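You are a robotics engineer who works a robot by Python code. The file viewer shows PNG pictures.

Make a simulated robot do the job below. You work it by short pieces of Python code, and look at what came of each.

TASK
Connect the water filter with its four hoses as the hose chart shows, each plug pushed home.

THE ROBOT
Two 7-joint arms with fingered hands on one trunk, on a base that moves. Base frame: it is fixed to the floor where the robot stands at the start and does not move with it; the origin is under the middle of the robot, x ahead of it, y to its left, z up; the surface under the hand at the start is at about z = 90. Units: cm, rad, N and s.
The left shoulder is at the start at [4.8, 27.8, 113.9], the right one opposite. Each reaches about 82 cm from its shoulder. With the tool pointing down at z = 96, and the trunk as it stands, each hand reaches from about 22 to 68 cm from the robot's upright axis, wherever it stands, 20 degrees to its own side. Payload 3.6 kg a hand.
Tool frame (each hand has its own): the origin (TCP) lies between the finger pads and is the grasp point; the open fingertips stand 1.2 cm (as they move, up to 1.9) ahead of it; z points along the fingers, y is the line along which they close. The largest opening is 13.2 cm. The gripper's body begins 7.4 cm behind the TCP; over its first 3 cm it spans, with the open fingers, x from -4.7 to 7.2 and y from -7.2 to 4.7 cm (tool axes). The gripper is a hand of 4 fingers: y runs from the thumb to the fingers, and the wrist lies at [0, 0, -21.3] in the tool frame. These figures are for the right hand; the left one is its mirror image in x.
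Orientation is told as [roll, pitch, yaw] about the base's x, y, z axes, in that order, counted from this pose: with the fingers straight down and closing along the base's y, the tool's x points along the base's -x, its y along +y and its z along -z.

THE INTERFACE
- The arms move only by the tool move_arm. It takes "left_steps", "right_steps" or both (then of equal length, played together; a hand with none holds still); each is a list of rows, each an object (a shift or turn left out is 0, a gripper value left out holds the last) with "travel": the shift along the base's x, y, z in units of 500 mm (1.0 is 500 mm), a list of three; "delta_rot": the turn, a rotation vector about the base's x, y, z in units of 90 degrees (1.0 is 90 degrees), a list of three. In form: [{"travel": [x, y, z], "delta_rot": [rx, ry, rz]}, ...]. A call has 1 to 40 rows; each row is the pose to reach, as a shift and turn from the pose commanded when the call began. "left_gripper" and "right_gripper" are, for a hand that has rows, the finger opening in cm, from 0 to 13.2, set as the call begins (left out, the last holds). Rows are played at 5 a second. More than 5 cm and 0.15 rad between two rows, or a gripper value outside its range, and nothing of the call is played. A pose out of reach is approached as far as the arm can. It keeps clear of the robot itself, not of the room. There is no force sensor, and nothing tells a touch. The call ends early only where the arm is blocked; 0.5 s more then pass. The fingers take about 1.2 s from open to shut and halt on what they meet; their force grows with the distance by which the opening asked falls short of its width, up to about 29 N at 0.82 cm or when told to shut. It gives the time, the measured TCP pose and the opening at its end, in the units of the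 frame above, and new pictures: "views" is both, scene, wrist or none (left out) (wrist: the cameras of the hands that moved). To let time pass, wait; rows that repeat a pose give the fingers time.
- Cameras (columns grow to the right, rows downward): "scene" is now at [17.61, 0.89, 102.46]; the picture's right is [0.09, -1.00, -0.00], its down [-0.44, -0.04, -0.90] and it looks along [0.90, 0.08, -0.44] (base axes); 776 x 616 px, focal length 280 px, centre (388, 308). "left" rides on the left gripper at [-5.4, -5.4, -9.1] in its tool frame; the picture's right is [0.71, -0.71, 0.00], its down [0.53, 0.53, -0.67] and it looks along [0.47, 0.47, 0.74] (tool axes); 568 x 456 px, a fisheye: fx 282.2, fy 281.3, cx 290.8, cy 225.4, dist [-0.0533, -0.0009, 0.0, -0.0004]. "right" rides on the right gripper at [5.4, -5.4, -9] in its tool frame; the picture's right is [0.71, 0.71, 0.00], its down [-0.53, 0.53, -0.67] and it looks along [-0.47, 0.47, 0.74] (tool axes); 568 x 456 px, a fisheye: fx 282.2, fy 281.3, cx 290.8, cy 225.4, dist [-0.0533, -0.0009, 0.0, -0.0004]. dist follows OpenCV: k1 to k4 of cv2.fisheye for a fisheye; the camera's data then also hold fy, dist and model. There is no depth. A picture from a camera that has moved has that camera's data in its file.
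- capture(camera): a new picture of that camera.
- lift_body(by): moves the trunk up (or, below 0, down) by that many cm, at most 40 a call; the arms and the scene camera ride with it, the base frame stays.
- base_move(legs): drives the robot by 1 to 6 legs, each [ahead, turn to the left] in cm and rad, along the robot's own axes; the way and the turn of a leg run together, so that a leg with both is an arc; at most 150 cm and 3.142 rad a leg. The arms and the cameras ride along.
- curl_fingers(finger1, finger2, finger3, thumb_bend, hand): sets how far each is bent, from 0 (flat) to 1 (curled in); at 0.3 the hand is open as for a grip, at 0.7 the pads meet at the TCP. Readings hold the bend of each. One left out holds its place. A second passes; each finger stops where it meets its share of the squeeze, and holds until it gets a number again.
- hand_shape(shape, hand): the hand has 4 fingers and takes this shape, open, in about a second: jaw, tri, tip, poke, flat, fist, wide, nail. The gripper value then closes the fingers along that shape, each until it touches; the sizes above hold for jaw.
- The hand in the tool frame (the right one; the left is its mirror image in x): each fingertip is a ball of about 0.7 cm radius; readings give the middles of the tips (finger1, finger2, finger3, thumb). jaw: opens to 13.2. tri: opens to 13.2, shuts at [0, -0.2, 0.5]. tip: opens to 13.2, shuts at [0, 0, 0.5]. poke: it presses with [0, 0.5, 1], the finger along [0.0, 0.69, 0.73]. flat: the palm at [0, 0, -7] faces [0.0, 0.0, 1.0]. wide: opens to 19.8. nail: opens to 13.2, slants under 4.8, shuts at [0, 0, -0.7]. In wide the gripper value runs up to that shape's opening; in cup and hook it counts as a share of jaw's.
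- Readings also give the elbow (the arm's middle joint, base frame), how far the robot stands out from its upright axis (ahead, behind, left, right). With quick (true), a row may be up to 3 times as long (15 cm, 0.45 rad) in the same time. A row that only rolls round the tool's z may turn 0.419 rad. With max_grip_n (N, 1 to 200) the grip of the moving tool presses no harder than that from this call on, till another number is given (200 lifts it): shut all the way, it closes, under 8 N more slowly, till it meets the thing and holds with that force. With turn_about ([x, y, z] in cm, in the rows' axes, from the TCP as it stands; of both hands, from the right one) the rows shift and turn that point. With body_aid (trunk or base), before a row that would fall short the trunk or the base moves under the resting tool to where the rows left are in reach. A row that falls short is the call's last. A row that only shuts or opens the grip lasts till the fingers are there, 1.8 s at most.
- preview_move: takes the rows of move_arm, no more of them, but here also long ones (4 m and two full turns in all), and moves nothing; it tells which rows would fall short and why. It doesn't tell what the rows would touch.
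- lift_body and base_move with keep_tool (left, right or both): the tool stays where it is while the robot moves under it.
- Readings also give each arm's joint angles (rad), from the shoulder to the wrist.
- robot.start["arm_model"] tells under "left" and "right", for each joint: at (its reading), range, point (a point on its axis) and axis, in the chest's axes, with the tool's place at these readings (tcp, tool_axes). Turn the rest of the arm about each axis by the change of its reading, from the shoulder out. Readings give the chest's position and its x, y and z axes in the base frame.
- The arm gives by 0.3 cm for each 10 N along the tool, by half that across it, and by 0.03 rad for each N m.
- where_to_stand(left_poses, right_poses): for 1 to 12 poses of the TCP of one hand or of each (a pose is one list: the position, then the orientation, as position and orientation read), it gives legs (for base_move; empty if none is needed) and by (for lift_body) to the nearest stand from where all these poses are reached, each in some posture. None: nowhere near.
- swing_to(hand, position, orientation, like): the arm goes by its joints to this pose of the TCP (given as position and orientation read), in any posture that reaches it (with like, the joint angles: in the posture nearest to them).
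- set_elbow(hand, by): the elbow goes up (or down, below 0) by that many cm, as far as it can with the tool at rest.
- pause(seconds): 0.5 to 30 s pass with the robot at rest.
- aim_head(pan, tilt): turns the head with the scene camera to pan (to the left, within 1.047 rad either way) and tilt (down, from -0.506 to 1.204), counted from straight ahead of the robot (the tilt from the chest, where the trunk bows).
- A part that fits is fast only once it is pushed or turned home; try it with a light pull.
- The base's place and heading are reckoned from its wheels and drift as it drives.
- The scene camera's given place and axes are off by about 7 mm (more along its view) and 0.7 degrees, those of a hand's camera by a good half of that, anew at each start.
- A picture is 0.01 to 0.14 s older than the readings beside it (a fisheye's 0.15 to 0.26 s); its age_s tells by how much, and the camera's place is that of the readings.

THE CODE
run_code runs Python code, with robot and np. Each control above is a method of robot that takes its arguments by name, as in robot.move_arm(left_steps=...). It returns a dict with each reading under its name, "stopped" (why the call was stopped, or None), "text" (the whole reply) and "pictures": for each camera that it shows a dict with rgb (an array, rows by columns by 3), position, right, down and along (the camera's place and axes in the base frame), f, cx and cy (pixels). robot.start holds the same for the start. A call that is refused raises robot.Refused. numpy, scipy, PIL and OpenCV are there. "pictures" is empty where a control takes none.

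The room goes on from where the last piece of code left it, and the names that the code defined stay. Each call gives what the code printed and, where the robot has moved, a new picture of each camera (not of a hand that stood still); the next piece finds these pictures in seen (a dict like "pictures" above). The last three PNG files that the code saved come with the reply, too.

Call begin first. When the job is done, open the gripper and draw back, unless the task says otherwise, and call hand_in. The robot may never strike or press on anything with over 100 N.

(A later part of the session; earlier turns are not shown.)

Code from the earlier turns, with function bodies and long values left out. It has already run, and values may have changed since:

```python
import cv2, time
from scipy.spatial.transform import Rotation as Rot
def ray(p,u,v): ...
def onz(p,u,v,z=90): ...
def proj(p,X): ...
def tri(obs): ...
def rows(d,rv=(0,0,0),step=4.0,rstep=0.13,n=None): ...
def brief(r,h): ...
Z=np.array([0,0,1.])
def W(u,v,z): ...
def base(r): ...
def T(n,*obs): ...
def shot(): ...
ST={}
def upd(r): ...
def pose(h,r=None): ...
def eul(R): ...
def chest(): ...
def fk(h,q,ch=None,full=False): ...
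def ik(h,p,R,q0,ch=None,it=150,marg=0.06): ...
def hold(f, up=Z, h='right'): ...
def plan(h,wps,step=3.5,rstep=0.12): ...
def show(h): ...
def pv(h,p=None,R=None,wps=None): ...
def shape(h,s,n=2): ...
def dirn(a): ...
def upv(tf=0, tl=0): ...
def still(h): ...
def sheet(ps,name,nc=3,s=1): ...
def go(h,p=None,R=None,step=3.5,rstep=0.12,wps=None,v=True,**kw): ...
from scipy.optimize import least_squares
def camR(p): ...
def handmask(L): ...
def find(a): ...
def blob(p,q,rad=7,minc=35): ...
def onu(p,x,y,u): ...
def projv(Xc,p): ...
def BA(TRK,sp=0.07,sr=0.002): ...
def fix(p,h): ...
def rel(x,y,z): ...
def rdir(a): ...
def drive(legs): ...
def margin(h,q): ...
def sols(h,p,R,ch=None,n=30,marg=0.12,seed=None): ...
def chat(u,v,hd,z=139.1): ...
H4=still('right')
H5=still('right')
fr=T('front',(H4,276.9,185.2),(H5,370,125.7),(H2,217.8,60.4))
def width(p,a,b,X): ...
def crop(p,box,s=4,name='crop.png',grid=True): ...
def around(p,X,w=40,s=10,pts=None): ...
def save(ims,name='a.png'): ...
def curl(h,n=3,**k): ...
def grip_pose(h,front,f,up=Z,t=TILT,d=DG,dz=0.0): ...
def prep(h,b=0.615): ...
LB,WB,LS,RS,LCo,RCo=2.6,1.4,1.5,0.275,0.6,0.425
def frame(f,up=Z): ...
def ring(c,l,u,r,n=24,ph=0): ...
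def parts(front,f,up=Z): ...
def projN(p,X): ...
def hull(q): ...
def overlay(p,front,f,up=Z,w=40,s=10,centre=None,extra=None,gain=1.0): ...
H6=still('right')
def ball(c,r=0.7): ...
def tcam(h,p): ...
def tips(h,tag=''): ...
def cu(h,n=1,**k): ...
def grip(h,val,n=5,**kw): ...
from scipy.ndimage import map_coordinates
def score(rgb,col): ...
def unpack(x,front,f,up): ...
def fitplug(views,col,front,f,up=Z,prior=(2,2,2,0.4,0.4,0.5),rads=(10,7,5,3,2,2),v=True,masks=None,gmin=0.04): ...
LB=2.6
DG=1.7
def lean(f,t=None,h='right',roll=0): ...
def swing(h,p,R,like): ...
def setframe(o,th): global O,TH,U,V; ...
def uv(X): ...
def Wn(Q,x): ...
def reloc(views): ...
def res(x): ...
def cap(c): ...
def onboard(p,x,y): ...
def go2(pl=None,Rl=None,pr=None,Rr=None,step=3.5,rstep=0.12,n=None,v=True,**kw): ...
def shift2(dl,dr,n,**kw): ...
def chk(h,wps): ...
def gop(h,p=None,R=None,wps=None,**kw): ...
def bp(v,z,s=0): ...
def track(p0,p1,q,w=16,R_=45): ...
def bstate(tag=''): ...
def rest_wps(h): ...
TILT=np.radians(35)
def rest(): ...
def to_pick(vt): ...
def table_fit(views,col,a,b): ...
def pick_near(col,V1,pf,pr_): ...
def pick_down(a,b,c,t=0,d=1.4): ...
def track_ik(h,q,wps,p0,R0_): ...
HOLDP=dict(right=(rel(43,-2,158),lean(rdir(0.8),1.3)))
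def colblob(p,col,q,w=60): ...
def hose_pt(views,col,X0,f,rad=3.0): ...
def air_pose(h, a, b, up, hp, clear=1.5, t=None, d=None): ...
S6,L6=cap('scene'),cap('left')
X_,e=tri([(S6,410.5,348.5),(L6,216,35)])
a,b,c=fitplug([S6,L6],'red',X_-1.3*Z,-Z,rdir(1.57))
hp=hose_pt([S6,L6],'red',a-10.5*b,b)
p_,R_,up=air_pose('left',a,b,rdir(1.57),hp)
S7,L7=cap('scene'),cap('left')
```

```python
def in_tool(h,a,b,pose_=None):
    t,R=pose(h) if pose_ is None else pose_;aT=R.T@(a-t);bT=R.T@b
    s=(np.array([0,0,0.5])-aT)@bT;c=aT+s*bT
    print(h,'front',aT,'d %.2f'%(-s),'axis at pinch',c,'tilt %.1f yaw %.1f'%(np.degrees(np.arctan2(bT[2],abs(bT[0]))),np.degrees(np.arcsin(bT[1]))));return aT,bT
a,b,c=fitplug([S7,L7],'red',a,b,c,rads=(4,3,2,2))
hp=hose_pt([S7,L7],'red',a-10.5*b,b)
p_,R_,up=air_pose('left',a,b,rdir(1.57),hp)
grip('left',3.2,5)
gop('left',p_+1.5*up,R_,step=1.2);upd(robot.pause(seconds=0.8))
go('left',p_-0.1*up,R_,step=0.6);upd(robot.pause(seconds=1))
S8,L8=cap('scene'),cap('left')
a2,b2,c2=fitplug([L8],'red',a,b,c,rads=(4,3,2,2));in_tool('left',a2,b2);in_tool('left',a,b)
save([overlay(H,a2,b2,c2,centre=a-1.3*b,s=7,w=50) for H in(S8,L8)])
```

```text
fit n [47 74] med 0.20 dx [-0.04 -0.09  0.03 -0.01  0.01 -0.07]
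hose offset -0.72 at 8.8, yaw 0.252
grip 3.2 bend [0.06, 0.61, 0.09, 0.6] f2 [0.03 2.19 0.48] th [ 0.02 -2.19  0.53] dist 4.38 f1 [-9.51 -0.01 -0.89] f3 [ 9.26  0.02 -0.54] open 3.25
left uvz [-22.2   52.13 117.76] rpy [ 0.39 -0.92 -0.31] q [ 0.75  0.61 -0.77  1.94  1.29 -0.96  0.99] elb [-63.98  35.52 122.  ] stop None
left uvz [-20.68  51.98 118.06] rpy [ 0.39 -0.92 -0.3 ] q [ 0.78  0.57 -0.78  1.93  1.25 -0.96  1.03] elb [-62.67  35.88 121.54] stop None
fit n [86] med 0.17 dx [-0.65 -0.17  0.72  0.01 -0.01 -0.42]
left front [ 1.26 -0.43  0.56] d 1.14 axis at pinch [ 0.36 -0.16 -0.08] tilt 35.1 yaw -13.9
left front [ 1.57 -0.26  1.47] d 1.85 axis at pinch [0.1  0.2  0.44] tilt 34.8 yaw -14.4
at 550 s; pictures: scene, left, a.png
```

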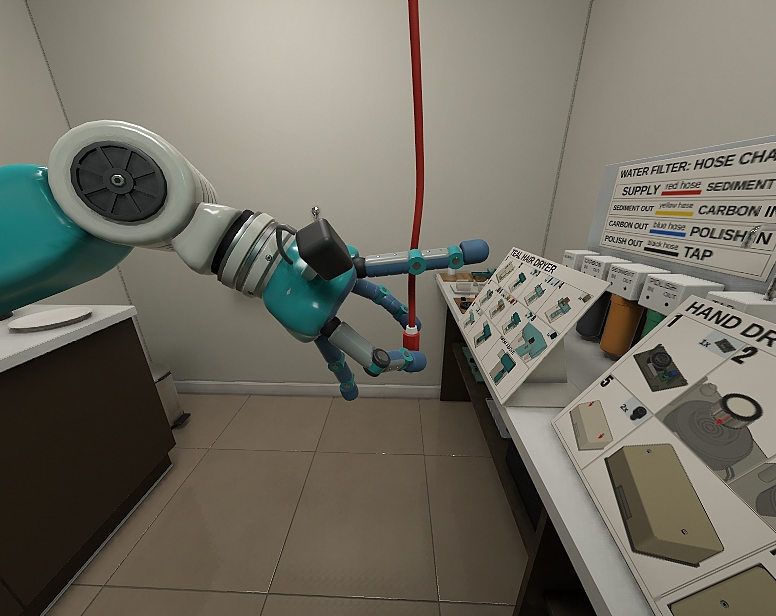

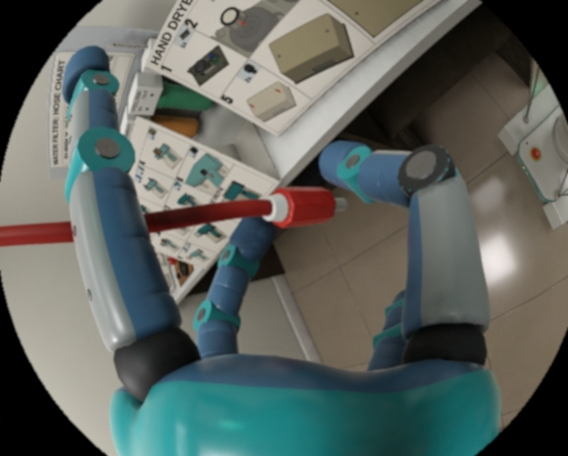

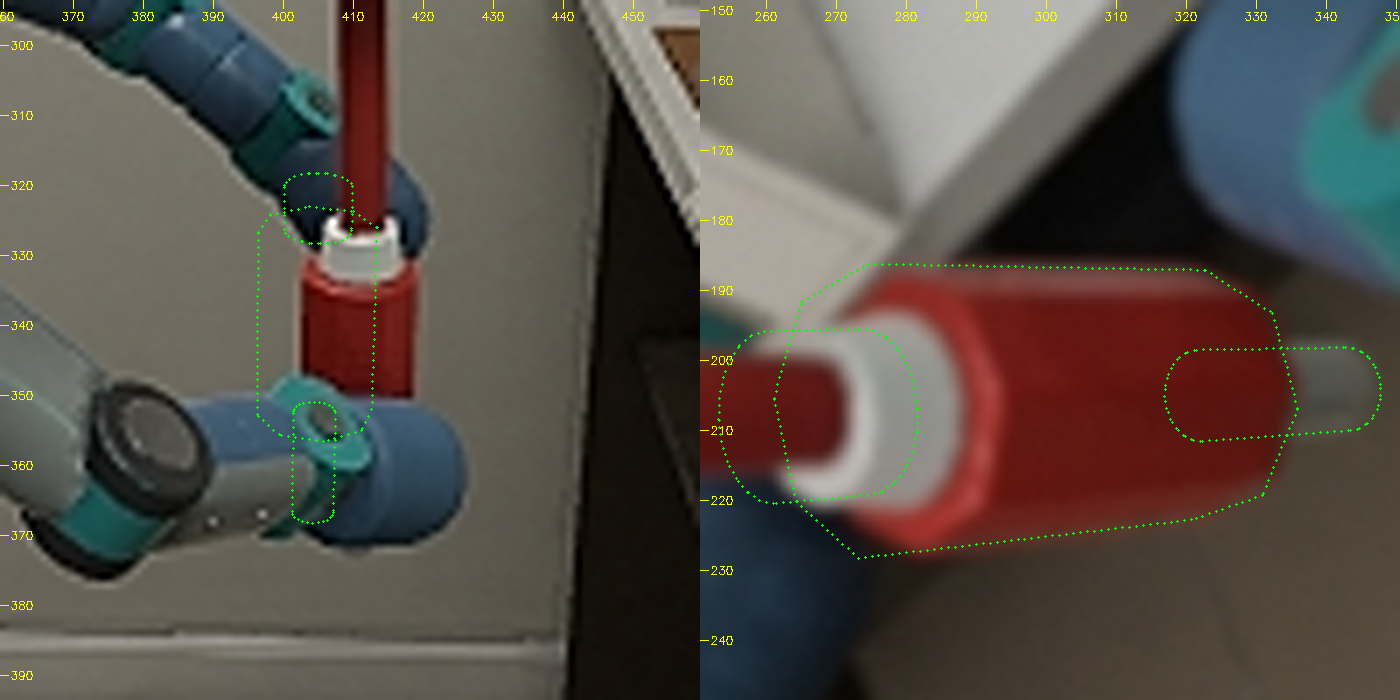

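```python
RC0,RC1,LCo=0.55,0.44,0.55
def parts(front,f,up=Z):
    f,l,u=frame(f,up);rb=WB/2/np.cos(np.pi/8)
    return [np.vstack([ring(front,l,u,rb,8,np.pi/8),ring(front-LB*f,l,u,rb,8,np.pi/8)]),np.vstack([ring(front,l,u,RS),ring(front+LS*f,l,u,RS)]),np.vstack([ring(front-LB*f,l,u,RC0),ring(front-(LB+LCo)*f,l,u,RC1)])]
def fitplug(views,col,front,f,up=Z,prior=(2,2,2,0.4,0.4,0.5),rads=(10,7,5,3,2,2),v=True,masks=None,gmin=0.04,extra=None,wts=None):
    SC=[score(p['rgb'],col) for p in views];x=np.zeros(6);front=np.array(front,float)
    for rad in rads:
        fr_,f_,u_=unpack(x,front,f,up);P_=parts(fr_,f_,u_);obs=[]
        for vi,(p,sc) in enumerate(zip(views,SC)):
            qa=projN(p,np.vstack([P_[0],P_[2]]));hb=hull(qa[:16]).astype(np.float32)
            hc=hull(projN(p,np.vstack([P_[2],ring(fr_-6*f_,*frame(f_,u_)[1:],0.4)]))).astype(np.float32)
            vd=fr_-LB*f_-p['position'];rear=(vd@f_)/np.linalg.norm(vd)>0.25
            for part in((0,1) if rear and rad<=4 else (0,)):
                off=16*part;q=qa[16:] if part else qa[:16]
                idx=cv2.convexHull(q.astype(np.float32),returnPoints=False).ravel();cen=q.mean(0)
                for i,j in zip(idx,np.roll(idx,-1)):
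                    d=q[j]-q[i];L=np.linalg.norm(d)
                    if L<(0.5 if part else 2) or (part and max(i,j)>=24): continue
                    n=np.array([d[1],-d[0]])/L;n*=np.sign(n@(q[i]-cen))*(-1 if part else 1);m_=max(1,int(L/1.5))
                    for k in (np.arange(m_)+0.5)/m_:
                        c=q[i]+k*d;cc=(float(c[0]),float(c[1]))
                        if part==0 and cv2.pointPolygonTest(hc,cc,True)>-1.5: continue
                        if part==1 and cv2.pointPolygonTest(hb,cc,True)<3: continue
                        ts=np.arange(-rad-1,rad+1.01,0.25);pt=c+ts[:,None]*n
                        if pt.min()<1 or pt[:,0].max()>sc.shape[1]-2 or pt[:,1].max()>sc.shape[0]-2: continue
                        if masks is not None and masks[vi] is not None and not masks[vi][int(c[1]),int(c[0])]: continue
                        pr=map_coordinates(sc,[pt[:,1],pt[:,0]],order=1);g=pr[:-8]-pr[8:];m=g.argmax()
                        if g[m]/2<gmin or m==0 or m==len(g)-1: continue
                        w=np.clip(g-0.6*g[m],0,None)*(abs(np.arange(len(g))-m)<8);tt=(w*ts[4:-4]).sum()/w.sum()
                        obs.append((vi,i+off,j+off,k,*n,*(c+tt*n)))
        ob=np.array(obs);vi,ii,jj=ob[:,:3].astype(int).T;wv=np.ones(len(ob)) if wts is None else np.array(wts)[vi]
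        def res(x):
            un=unpack(x,front,f,up);B=parts(*un);B=np.vstack([B[0],B[2]]);Q=np.array([projN(p,B) for p in views]);c=Q[vi,ii]+ob[:,3:4]*(Q[vi,jj]-Q[vi,ii])
            return np.r_[((c-ob[:,6:8])*ob[:,4:6]).sum(1)*wv,x/np.array(prior),[] if extra is None else extra(*un)]
        so=least_squares(res,x,loss='soft_l1' if rad>3 else 'cauchy',f_scale=0.7);x=so.x
    e=so.fun[:len(ob)];out=unpack(x,front,f,up);fitplug.cost=so.cost/len(ob);fitplug.ob=ob
    if v: print('fit n',np.bincount(vi),'med %.2f'%np.median(abs(e)),'collar %.2f'%(np.mean(e[ii>=16]) if (ii>=16).any() else 0),'dx',x)
    return out
for r0 in(-0.3,0,0.3):
    a2,b2,c2=fitplug([L8],'red',a,b,Rot.from_rotvec(b*r0).apply(c),rads=(4,3,2,2,2));in_tool('left',a2,b2)
a3,b3,c3=fitplug([L8,S7,L7],'red',a,b,c2,rads=(4,3,2,2,2));in_tool('left',a3,b3)
save([overlay(L8,a2,b2,c2,centre=a-1.3*b,s=7,w=50),overlay(L8,a3,b3,c3,centre=a-1.3*b,s=7,w=50)])
```

```text
fit n [118] med 0.28 collar -0.18 dx [-0.49 -0.04  0.4   0.05 -0.02 -0.3 ]
left front [ 1.46 -0.3   0.9 ] d 1.44 axis at pinch [0.34 0.   0.05] tilt 37.0 yaw -12.2
fit n [113] med 0.33 collar -0.24 dx [-0.73 -0.26  0.78  0.06 -0.07 -0.11]
left front [ 1.19 -0.44  0.53] d 1.02 axis at pinch [ 0.4  -0.26 -0.09] tilt 38.2 yaw -10.1
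fit n [118] med 0.28 collar -0.18 dx [-0.49 -0.04  0.4   0.03 -0.05 -0.11]
left front [ 1.46 -0.3   0.9 ] d 1.44 axis at pinch [ 0.34 -0.    0.05] tilt 37.0 yaw -12.2
fit n [16 52 84] med 0.22 collar -0.07 dx [-0.01  0.   -0.    0.01 -0.01 -0.19]
left front [ 1.57 -0.26  1.48] d 1.85 axis at pinch [0.11 0.19 0.43] tilt 35.6 yaw -14.0
at 550 s; pictures: a.png
```

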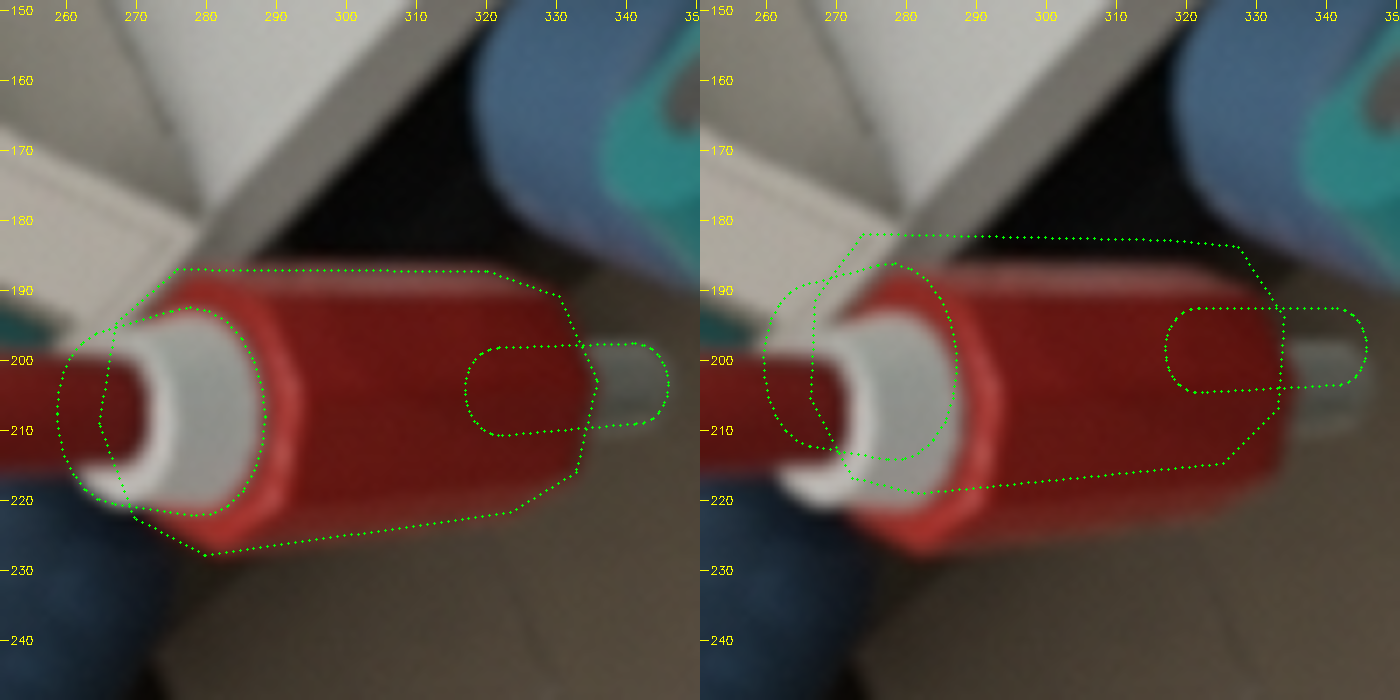

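```python
a3,b3,c3=fitplug([L8,S7,L7],'red',a2,b2,c2,rads=(10,7,5,4,3,3),wts=[1,0.3,0.3]);in_tool('left',a3,b3)
hp=a3-10.5*b3+0.6*rdir(0)
p_,R_,up=air_pose('left',a3,b3,rdir(1.57),hp)
go('left',p_,R_,step=0.5,rstep=0.05);upd(robot.pause(seconds=1))
S9,L9=cap('scene'),cap('left')
a4,b4,c4=fitplug([L9,S7],'red',a3,b3,c3,rads=(10,7,5,4,3,3),wts=[1,0.3]);in_tool('left',a4,b4)
save([overlay(H,a4,b4,c4,centre=a-1.3*b,s=7,w=50) for H in(S9,L9)])
```

```text
fit n [118   9  88] med 0.17 collar -0.08 dx [-0. -0.  0.  0.  0.  0.]
left front [ 1.46 -0.31  0.9 ] d 1.43 axis at pinch [ 0.34 -0.    0.05] tilt 37.1 yaw -12.2
hose offset 0.60 at 8.8, yaw 0.102
left uvz [-21.19  52.07 118.14] rpy [ 0.23 -0.97 -0.18] q [ 0.77  0.57 -0.75  1.88  1.38 -0.98  1.  ] elb [-62.65  35.93 122.23] stop None
fit n [113  10] med 0.27 collar -0.07 dx [ 0.09  0.13 -0.02 -0.01  0.01  0.04]
left front [ 1.26 -0.12  1.38] d 1.54 axis at pinch [0.   0.06 0.51] tilt 34.9 yaw -6.8
at 552 s; pictures: scene, left, a.png
```

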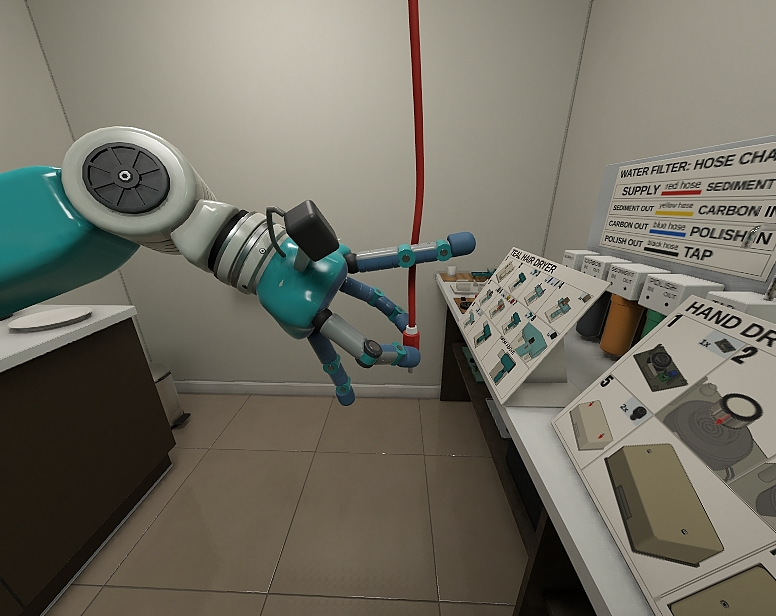

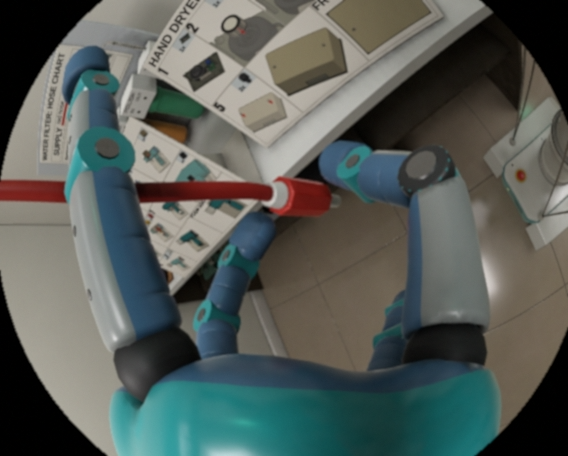

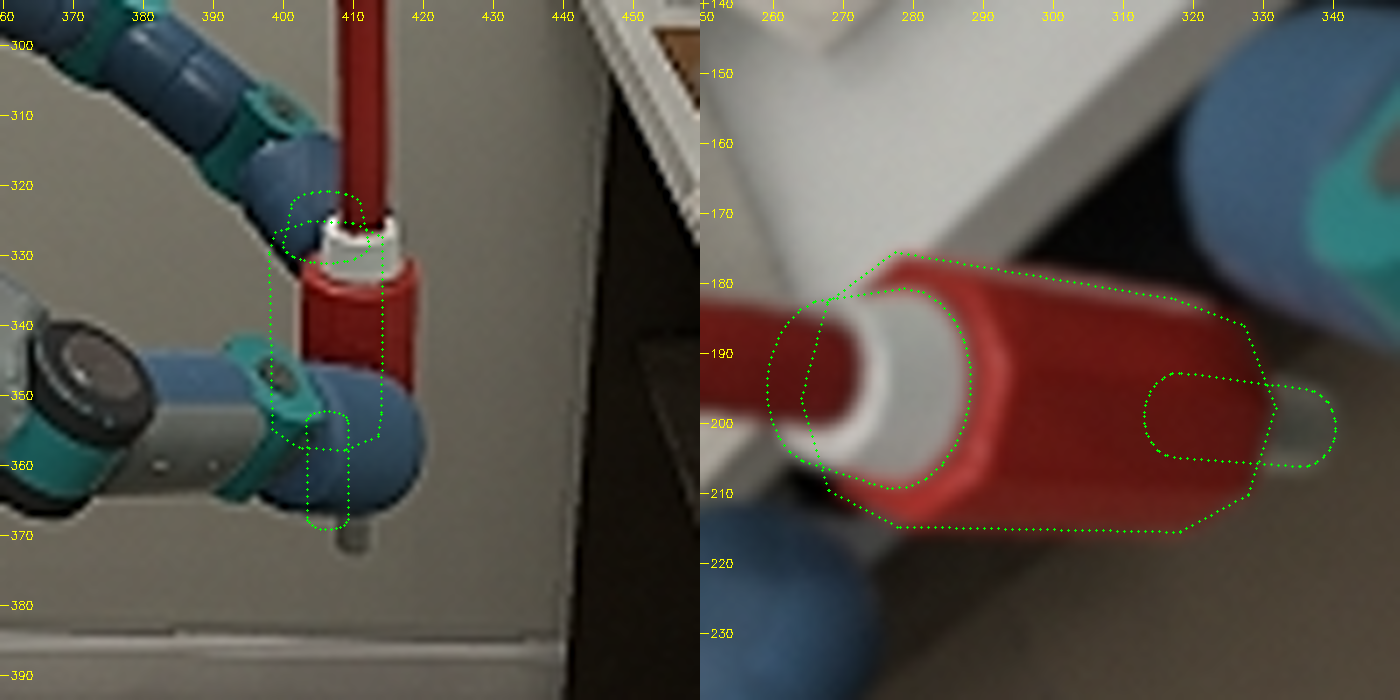

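```python
t,R=pose('left');tp=np.array(ST['left_fingertips']);ex=[ball(t+R@q,0.8) for q in tp]
save([overlay(S9,a4,b4,c4,centre=a-3*b,s=5,w=80,extra=ex),overlay(L9,a4,b4,c4,centre=a-1.3*b,s=5,w=90,extra=ex,gain=1.4)[:800]])
a5,b5,c5=fitplug([L9,S7],'red',a,b,c3,rads=(10,7,5,4,3,3),wts=[1,1]);in_tool('left',a5,b5)
print(tri([(S9,410.5,332.5),(L9,279,194.5)]),a5-LB*b5)
```

```text
fit n [100  52] med 0.55 collar 0.50 dx [ 0.09  0.36 -0.25 -0.05  0.1   0.17]
left front [1.65 0.05 1.96] d 2.08 axis at pinch [-0.12  0.54  0.97] tilt 29.4 yaw -13.4
(array([ 27.71,  27.8 , 118.26]), [0.03, 0.03]) [ 27.83  27.9  118.26]
at 552 s; pictures: a.png
```

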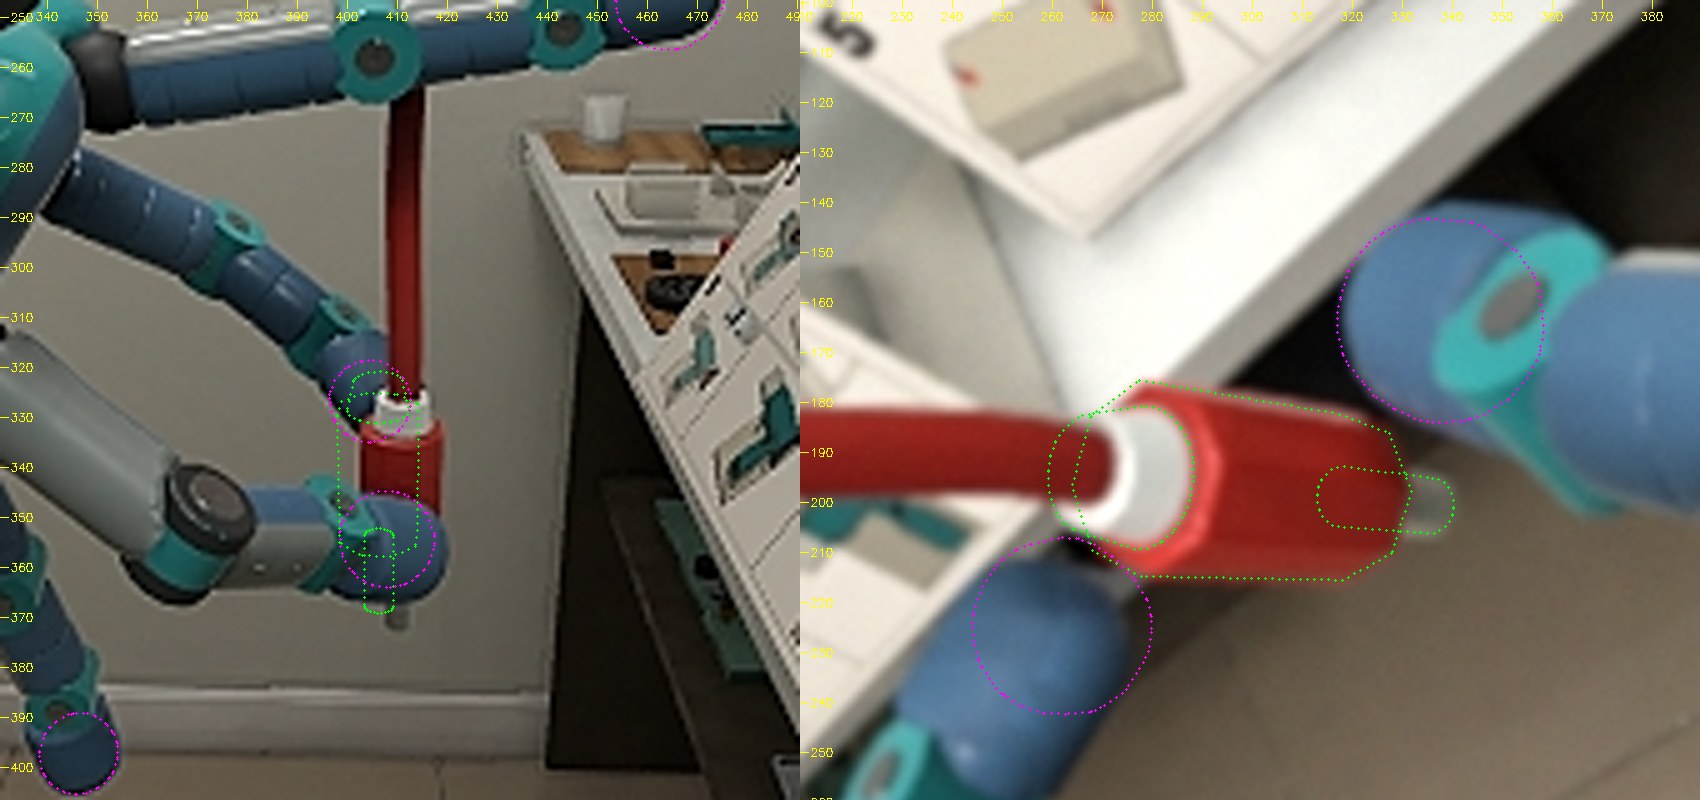

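```python
GAM=2.2
def score(rgb,col):
    a=cv2.GaussianBlur(((rgb.astype(np.float32)/255)**GAM),(0,0),0.6);r,g,b=a[...,0],a[...,1],a[...,2];k=0.45**GAM
    if col=='red': return (r-(g+b)/2*1.15)/k
    if col=='yellow': return ((r+g)/2-b*1.15)/k/2
    if col=='blue': return (b-(r+g)/2*1.05)/k
    if col=='black': return -a.mean(2)/k
tf=np.array([-0.34,-0.94,0])
for GAM in(1.0,1.5,2.2):
  for WB in(1.4,1.45,1.5):
    aa,bb,cc=fitplug([L9],'red',a4,b4,c4,rads=(4,3,2,2,2),v=False,gmin=0.02);c1=fitplug.cost;t,R=pose('left');dL=np.linalg.norm(aa-L9['position'])
    out=[]
    for H in(H4,H5,H6):
        a_,b_,c_=fitplug([H],'red',fr,tf,Rot.from_rotvec(tf*0.3).apply(Z),rads=(4,3,2,2,2),v=False,gmin=0.02,prior=(2,2,2,0.002,0.4,0.5));out.append(a_[2])
    print(GAM,WB,'left dist %.2f'%dL,'stereo %.2f'%np.linalg.norm(a5-L9['position']),'cost %.3f'%c1,'table z',np.array(out))
```

```text
1.0 1.4 left dist 12.79 stereo 13.47 cost 0.045 table z [90.61 90.68 90.83]
1.0 1.45 left dist 13.11 stereo 13.47 cost 0.039 table z [90.49 90.64 90.67]
1.0 1.5 left dist 13.41 stereo 13.47 cost 0.039 table z [90.37 90.6  90.52]
1.5 1.4 left dist 12.75 stereo 13.47 cost 0.045 table z [90.66 90.77 91.01]
1.5 1.45 left dist 13.09 stereo 13.47 cost 0.027 table z [90.57 90.73 90.84]
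1.5 1.5 left dist 13.41 stereo 13.47 cost 0.017 table z [90.47 90.7  90.67]
2.2 1.4 left dist 12.76 stereo 13.47 cost 0.060 table z [90.97 90.92 91.24]
2.2 1.45 left dist 13.09 stereo 13.47 cost 0.041 table z [90.37 90.9  91.08]
2.2 1.5 left dist 13.40 stereo 13.47 cost 0.032 table z [90.2  90.85 90.9 ]
at 552 s; pictures: none, as the robot has not moved
```

```python
GAM=1.5;WB=1.48
a5,b5,c5=fitplug([L9,S7],'red',a,b,c4,rads=(10,7,5,4,3,3),wts=[1,0.5],gmin=0.02);in_tool('left',a5,b5)
p_,R_,up=air_pose('left',a5,b5,rdir(1.57),a5-10.5*b5+0.6*rdir(0))
go('left',p_-0.08*up,R_,step=0.5,rstep=0.05);upd(robot.pause(seconds=1))
L9=cap('left');a6,b6,c6=fitplug([L9,S7],'red',a5,b5,c5,rads=(10,7,5,4,3,3),wts=[1,0.5],gmin=0.02);in_tool('left',a6,b6)
grip('left',0.5,12,max_grip_n=5);L10=cap('left')
grip('left',0.5,6,max_grip_n=18);L11=cap('left')
cu('left',2,finger3=0.0,finger1=0.0);L12=cap('left')
save([overlay(H,a6,b6,c6,centre=a6-1.3*b,s=4,w=55) for H in(L9,L10,L11,L12)])
```

```text
fit n [110  53] med 0.31 collar -0.07 dx [-0.    0.32 -0.17  0.    0.    0.01]
left front [1.6  0.11 1.93] d 2.08 axis at pinch [-0.12  0.42  0.81] tilt 33.3 yaw -8.6
hose offset 0.60 at 8.8, yaw 0.102
left uvz [-20.77  52.54 117.64] rpy [ 0.13 -0.96 -0.1 ] q [ 0.8   0.55 -0.77  1.83  1.4  -1.01  1.02] elb [-61.78  36.69 122.09] stop None
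fit n [116  54] med 0.20 collar 0.05 dx [ 0.18  0.14 -0.   -0.   -0.   -0.01]
left front [1.42 0.01 1.47] d 1.71 axis at pinch [0.02 0.18 0.51] tilt 34.6 yaw -5.7
grip 0.5 bend [0.24, 0.67, 0.15, 0.66] f2 [0.11 1.28 0.42] th [ 0.02 -1.19  0.5 ] dist 2.47 f1 [-7.86  0.01  0.22] f3 [ 8.7  -0.02 -0.25] open 1.42
grip 0.5 bend [0.28, 0.68, 0.19, 0.66] f2 [0.04 1.11 0.4 ] th [ 0.07 -1.13  0.39] dist 2.24 f1 [-7.5  -0.03  0.41] f3 [8.21 0.05 0.21] open 1.4
{'finger3': 0.0, 'finger1': 0.0} bend [0.04, 0.68, 0.08, 0.66] f2 [0.04 1.11 0.4 ] th [ 0.07 -1.13  0.39] dist 2.24 f1 [-9.67  0.02 -1.04] f3 [ 9.31  0.   -0.63] open 8.41
at 560 s; pictures: scene, left, a.png
```

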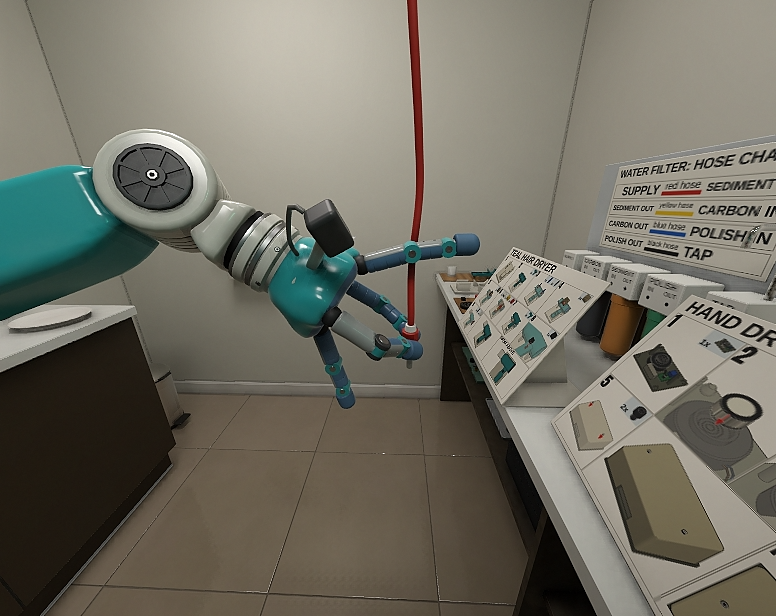

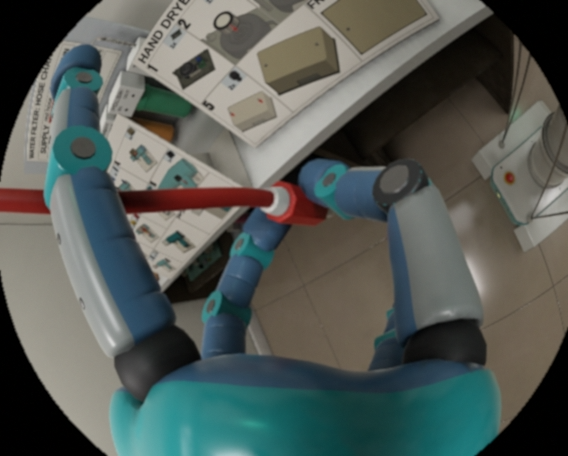

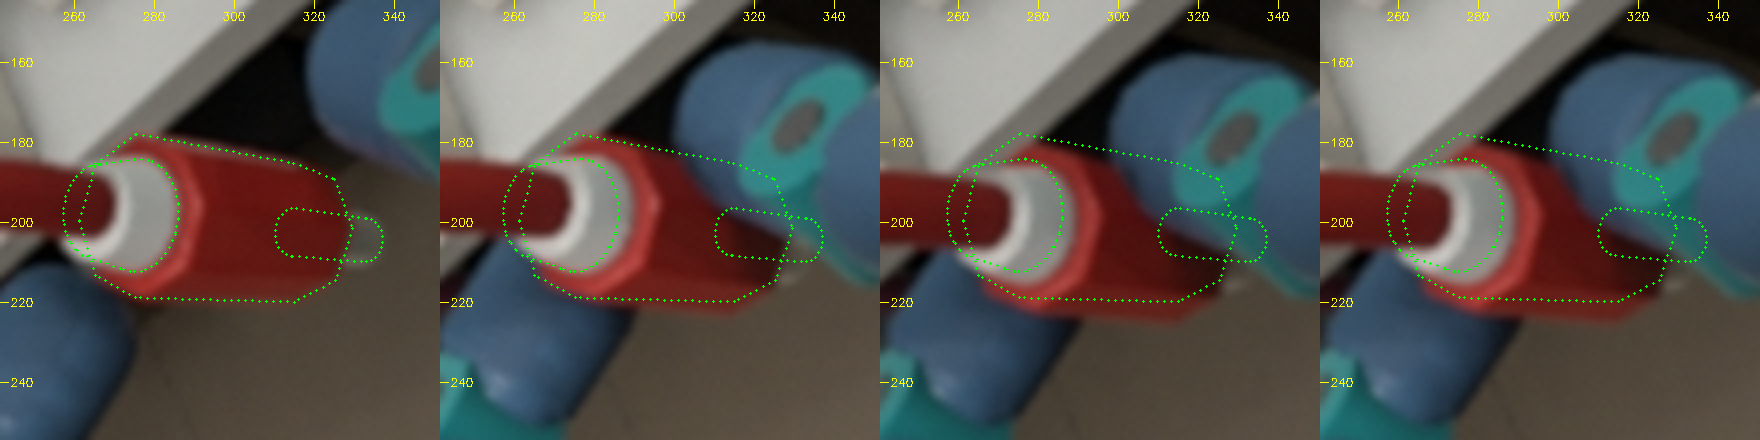

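```python
def rv_(x,y,z):
    return x*rdir(0)+y*rdir(np.pi/2)+z*Z
def gR(h,f,up,t): return grip_pose(h,np.zeros(3),f,up,t=t)[1]
def plan2(wl,wr,step=3.0,rstep=0.11):
    cur={h:pose(h) for h in('left','right')};st={h:pose(h) for h in cur};out={h:[] for h in cur}
    for a_,b_ in zip(wl,wr):
        tg=dict(left=a_,right=b_);D={h:(tg[h][0]-cur[h][0],Rot.from_matrix(tg[h][1]@cur[h][1].T).as_rotvec()) for h in cur}
        n=max(len(rows(*D[h],step,rstep)) for h in cur)
        for h in cur:
            for i in range(1,n+1):
                pi=cur[h][0]+D[h][0]*i/n;Ri=Rot.from_rotvec(D[h][1]*i/n).as_matrix()@cur[h][1]
                out[h].append({'travel':list(map(float,(pi-st[h][0])/50)),'delta_rot':list(map(float,Rot.from_matrix(Ri@st[h][1].T).as_rotvec()/(np.pi/2)))})
        cur=tg
    return dict(left_steps=out['left'],right_steps=out['right'])
def go2w(wl,wr,dry=False,**kw):
    a_=plan2(wl,wr,**kw);t=robot.preview_move(**a_)['text']
    if 'short' in t or dry: print(len(a_['left_steps']),t)
    if dry: return
    if 'short' in t: raise RuntimeError('preview short')
    r=upd(robot.move_arm(**a_));show('left');show('right')
    for h,w in(('left',wl),('right',wr)):
        if np.linalg.norm(pose(h)[0]-w[-1][0])>1.2 or r['stopped']: raise RuntimeError('short '+h)
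def swap_wps():
    wl=[(rel(43,9,120),gR('left',rv_(0,.7,-.7),rv_(0,.7,.7),TILT)),(rel(45,17,131),gR('left',rv_(0.35,1,0),Z,TILT)),(rel(46,14,145),gR('left',rv_(0.8,0.45,0.45),Z,TILT)),(rel(45,2,156),gR('left',rv_(0.55,-0.12,0.83),Z,TILT))]
    wr=[(rel(45,-12,150),gR('right',rv_(0.75,-0.1,0.6),Z,0)),(rel(44,-17,134),gR('right',rv_(0.35,-1,0),Z,0)),(rel(43,-11,122),gR('right',rv_(0,-.7,-.7),rv_(0,-.7,.7),0)),(rel(42,-2,118),gR('right',rv_(0,-0.2,-1),rv_(0,-1,0),0))]
    return wl,wr
wl,wr=swap_wps()
print([round(float(np.linalg.norm(a_[0]-b_[0])),1) for a_,b_ in zip(wl,wr)])
for h,w in(('left',wl),('right',wr)):
    q=ST[h+'_joint angles'];pa=pose(h)
    for w_ in w:
        q,m,e=track_ik(h,q,[w_],*pa);pa=w_;print(h,q,round(m,2),round(e,3))
go2w(wl[:2],wr[:2],dry=True)
```

```text
[36.7, 34.1, 34.1, 38.3]
left [ 1.22  0.66 -0.94  1.79  1.46 -1.65  1.3 ] 0.36 0.0
left [ 1.84  0.67 -1.48  1.71  1.6  -1.95  1.01] 0.06 0.0
left [ 2.16  0.76 -1.52  2.01  1.26 -1.89  0.5 ] 0.06 0.0
left [ 2.25  0.83 -1.5   2.2   0.64 -1.49  0.33] 0.15 0.0
right [ 1.88  0.8  -0.92  1.81  1.41 -1.95 -0.11] 0.06 0.001
right [ 1.57  0.88 -1.01  1.7   1.78 -1.85  0.86] 0.06 0.001
right [ 0.96  0.96 -0.82  1.9   1.8  -1.1   0.95] 0.24 0.0
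right [ 0.6   0.63 -0.7   1.75  1.98 -0.8   0.46] 0.62 0.0
23 every row is in reach
left fingertips at the last pose, as now bent (base frame): [[17.0, 30.7, 126.4], [10.7, 37.0, 130.7], [4.3, 40.3, 137.0], [9.3, 35.1, 130.7]]
right fingertips at the last pose, as now bent (base frame): [[32.5, 24.3, 135.2], [42.3, 25.7, 133.8], [52.0, 24.8, 135.1], [42.4, 23.3, 133.8]]
at 560 s; pictures: scene
```

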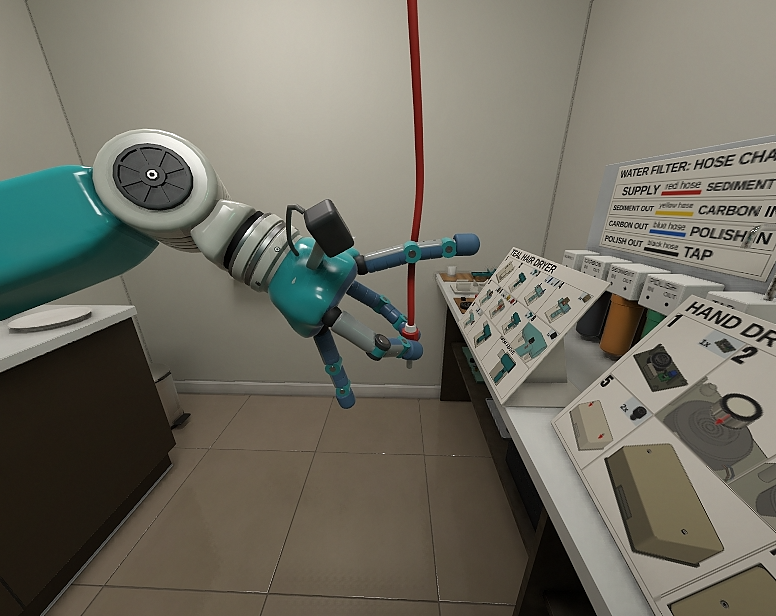

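```python
CARL=(rel(46,16,142),gR('left',rv_(0.8,0.6,0.2),Z,TILT));CARR=(rel(46,-16,142),gR('right',rv_(0.7,-0.5,0.5),Z,0))
go2w([wl[0],CARL],[(rel(45,-10,152),gR('right',rv_(0.5,0.1,0.85),Z,0)),CARR])
upd(robot.aim_head(pan=0,tilt=0.0))
```

```text
left uvz [-38.68  55.9  142.28] rpy [-0.01  0.81 -0.92] q [ 2.19  0.81 -1.6   1.91  1.52 -1.75  0.5 ] elb [-56.72  36.51 161.55] stop None
right uvz [ -6.6   56.15 142.1 ] rpy [-0.   -0.53  0.95] q [ 2.05  0.86 -1.41  1.77  1.65 -1.78  0.33] elb [ 14.49  38.31 158.47] stop None
at 567 s; pictures: scene, right, left
```

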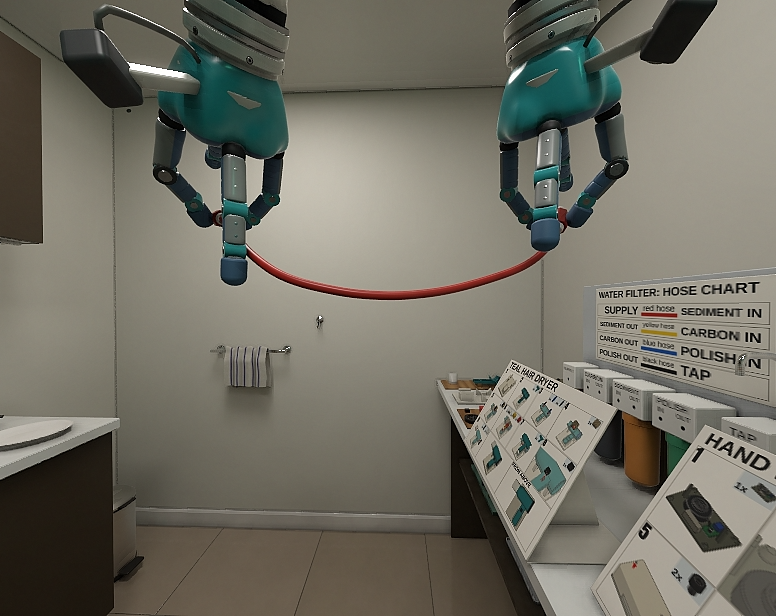

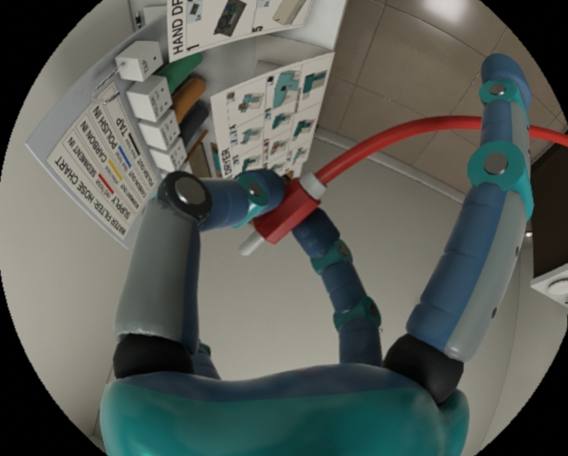

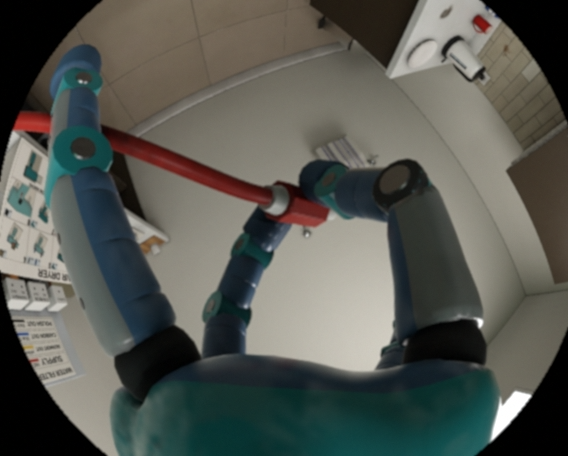

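```python
def thumbmask(h,p):
    # pixels not on or next to the thumb
    a=p['rgb'].astype(int);m=((a[...,2]>a[...,0]+12)).astype(np.uint8)
    box=np.zeros_like(m)
    if h=='left': box[140:218,292:370]=1
    else: box[140:222,210:288]=1
    return 1-cv2.dilate(m*box,np.ones((7,7),np.uint8))
def fit_tool(h,p,col,a,b,c,rads=(6,4,3,2,2),v=True,y0=0.15,**kw):
    def extra(a,b,c):
        s=-a[0]/b[0];return [((a+s*b)[1]-y0)/0.03]
    out=fitplug([tcam(h,p)],col,a,b,c,rads=rads,gmin=0.02,masks=[thumbmask(h,p)],extra=extra,v=v,**kw)
    in_tool(h,out[0],out[1],(np.zeros(3),np.eye(3)));return out
t,R=L9['tool'];aT,bT,cT=R.T@(a6-t),R.T@b6,R.T@c6
F12=fit_tool('left',L12,'red',aT,bT,cT)
L13=cap('left')
rot=Rot.from_rotvec([0,0.2,0]);c0=np.array([0,0.15,0.45])
F13=fit_tool('left',L13,'red',c0+rot.apply(F12[0]-c0),rot.apply(F12[1]),rot.apply(F12[2]))
upd(robot.pause(seconds=8));L14=cap('left');F14=fit_tool('left',L14,'red',*F13);tips('left')
save([overlay(tcam('left',H),*F,centre=c0,s=6,w=48,gain=1.3) for H,F in((L12,F12),(L13,F13),(L14,F14))])
```

```text
fit n [86] med 0.09 collar 0.00 dx [-0.14  0.01 -0.29 -0.02 -0.1  -0.03]
left front [1.29 0.14 1.18] d 1.45 axis at pinch [0.1  0.14 0.36] tilt 34.5 yaw 0.0
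fit n [90] med 0.13 collar -0.03 dx [-0.05 -0.07 -0.07  0.15 -0.01  0.02]
left front [1.26 0.06 1.01] d 1.34 axis at pinch [0.12 0.08 0.31] tilt 31.8 yaw -0.9
fit n [90] med 0.11 collar -0.01 dx [-0.   -0.   -0.01  0.   -0.   -0.  ]
left front [1.26 0.05 1.01] d 1.34 axis at pinch [0.12 0.07 0.3 ] tilt 31.8 yaw -0.9
 bend [0.04, 0.68, 0.06, 0.66] f2 [0.04 1.11 0.4 ] th [ 0.07 -1.13  0.39] dist 2.24 f1 [-9.67  0.02 -1.04] f3 [ 9.58 -0.06 -1.01] open 8.45
at 575 s; pictures: scene, a.png
```

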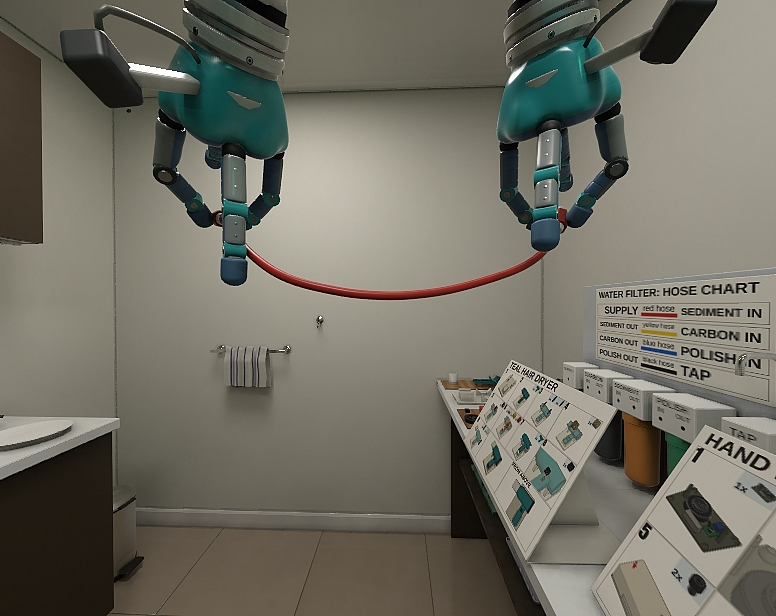

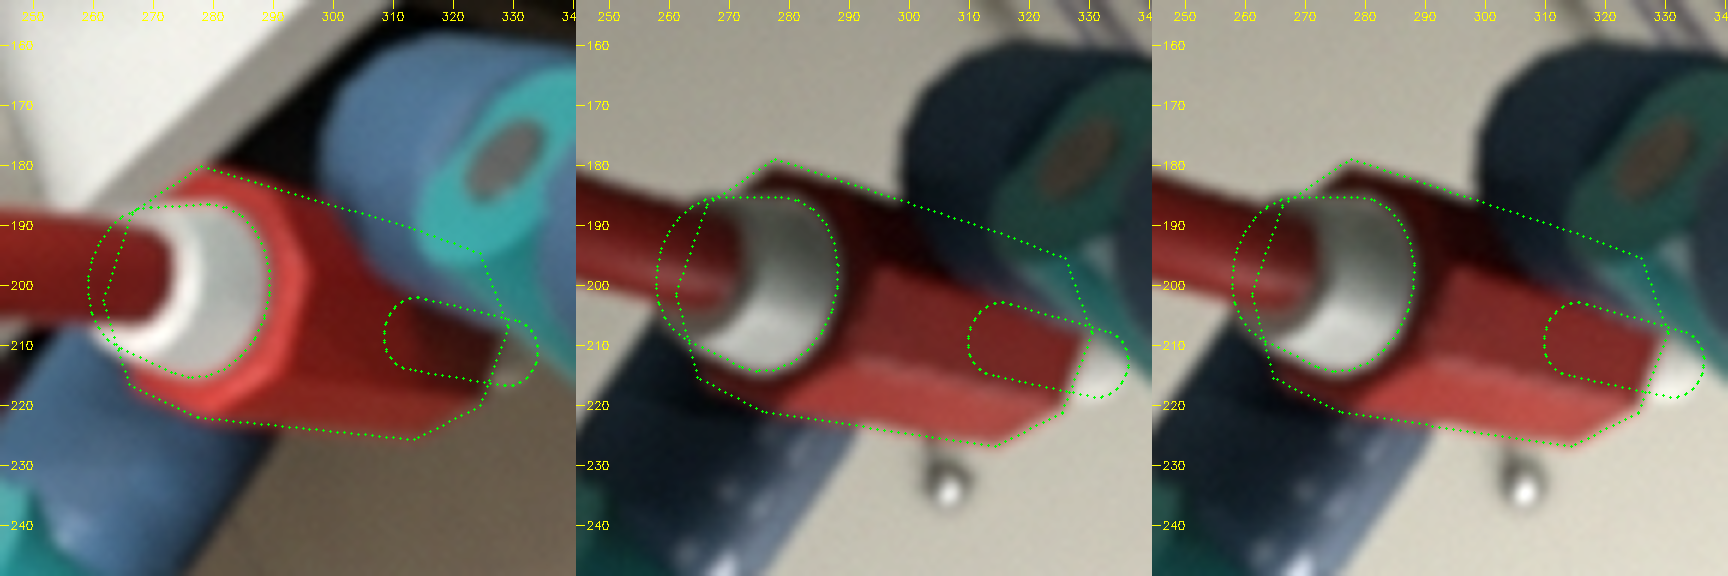

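```python
def to_filter(vt,ub=-46):
    u,v,h=base(ST);L=vt-6.5-v
    k=min(20,L/3);ang=float(np.clip((u+32)/(L-k),0,0.3))
    drive([[k,1.571+ang-h],[L-2*k,0],[k,-ang]])
    drive([[0,-base(ST)[2]-0.03]]);u,v,h=base(ST)
    drive([[ub-u,-h]])
to_filter(110)
wl,wr=swap_wps()
go2w([(rel(46,14,146),gR('left',rv_(0.8,0.45,0.45),Z,TILT))],[(rel(44,-17,133),gR('right',rv_(0.45,-1,0),Z,0))])
go2w(wl[2:],wr[2:])
upd(robot.aim_head(pan=0,tilt=0.1))
```

```text
base None [-31.82 103.75   1.55]
base None [-31.6  110.45   0.05]
base None [-46.27 110.19  -0.  ]
left uvz [ -0.39 124.11 146.07] rpy [-0.    1.07 -2.63] q [ 2.33  0.77 -1.68  2.01  1.37 -1.74  0.52] elb [-21.45 142.35 164.4 ] stop None
right uvz [ -2.27  93.33 133.04] rpy [-0.01  0.   -1.15] q [ 1.79  0.96 -1.36  1.72  1.94 -1.61  0.72] elb [-16.63  68.53 152.37] stop None
left uvz [ -1.37 112.29 155.96] rpy [ 3.04  1.56 -0.32] q [ 2.4   0.83 -1.66  2.22  0.68 -1.41  0.44] elb [-23.67 144.14 165.88] stop None
right uvz [ -4.3  107.89 117.85] rpy [ 0.    1.37 -1.58] q [ 0.76  0.79 -0.97  1.77  2.29 -0.59  0.28] elb [-22.24  64.35 124.12] stop None
at 596 s; pictures: scene, right, left
```

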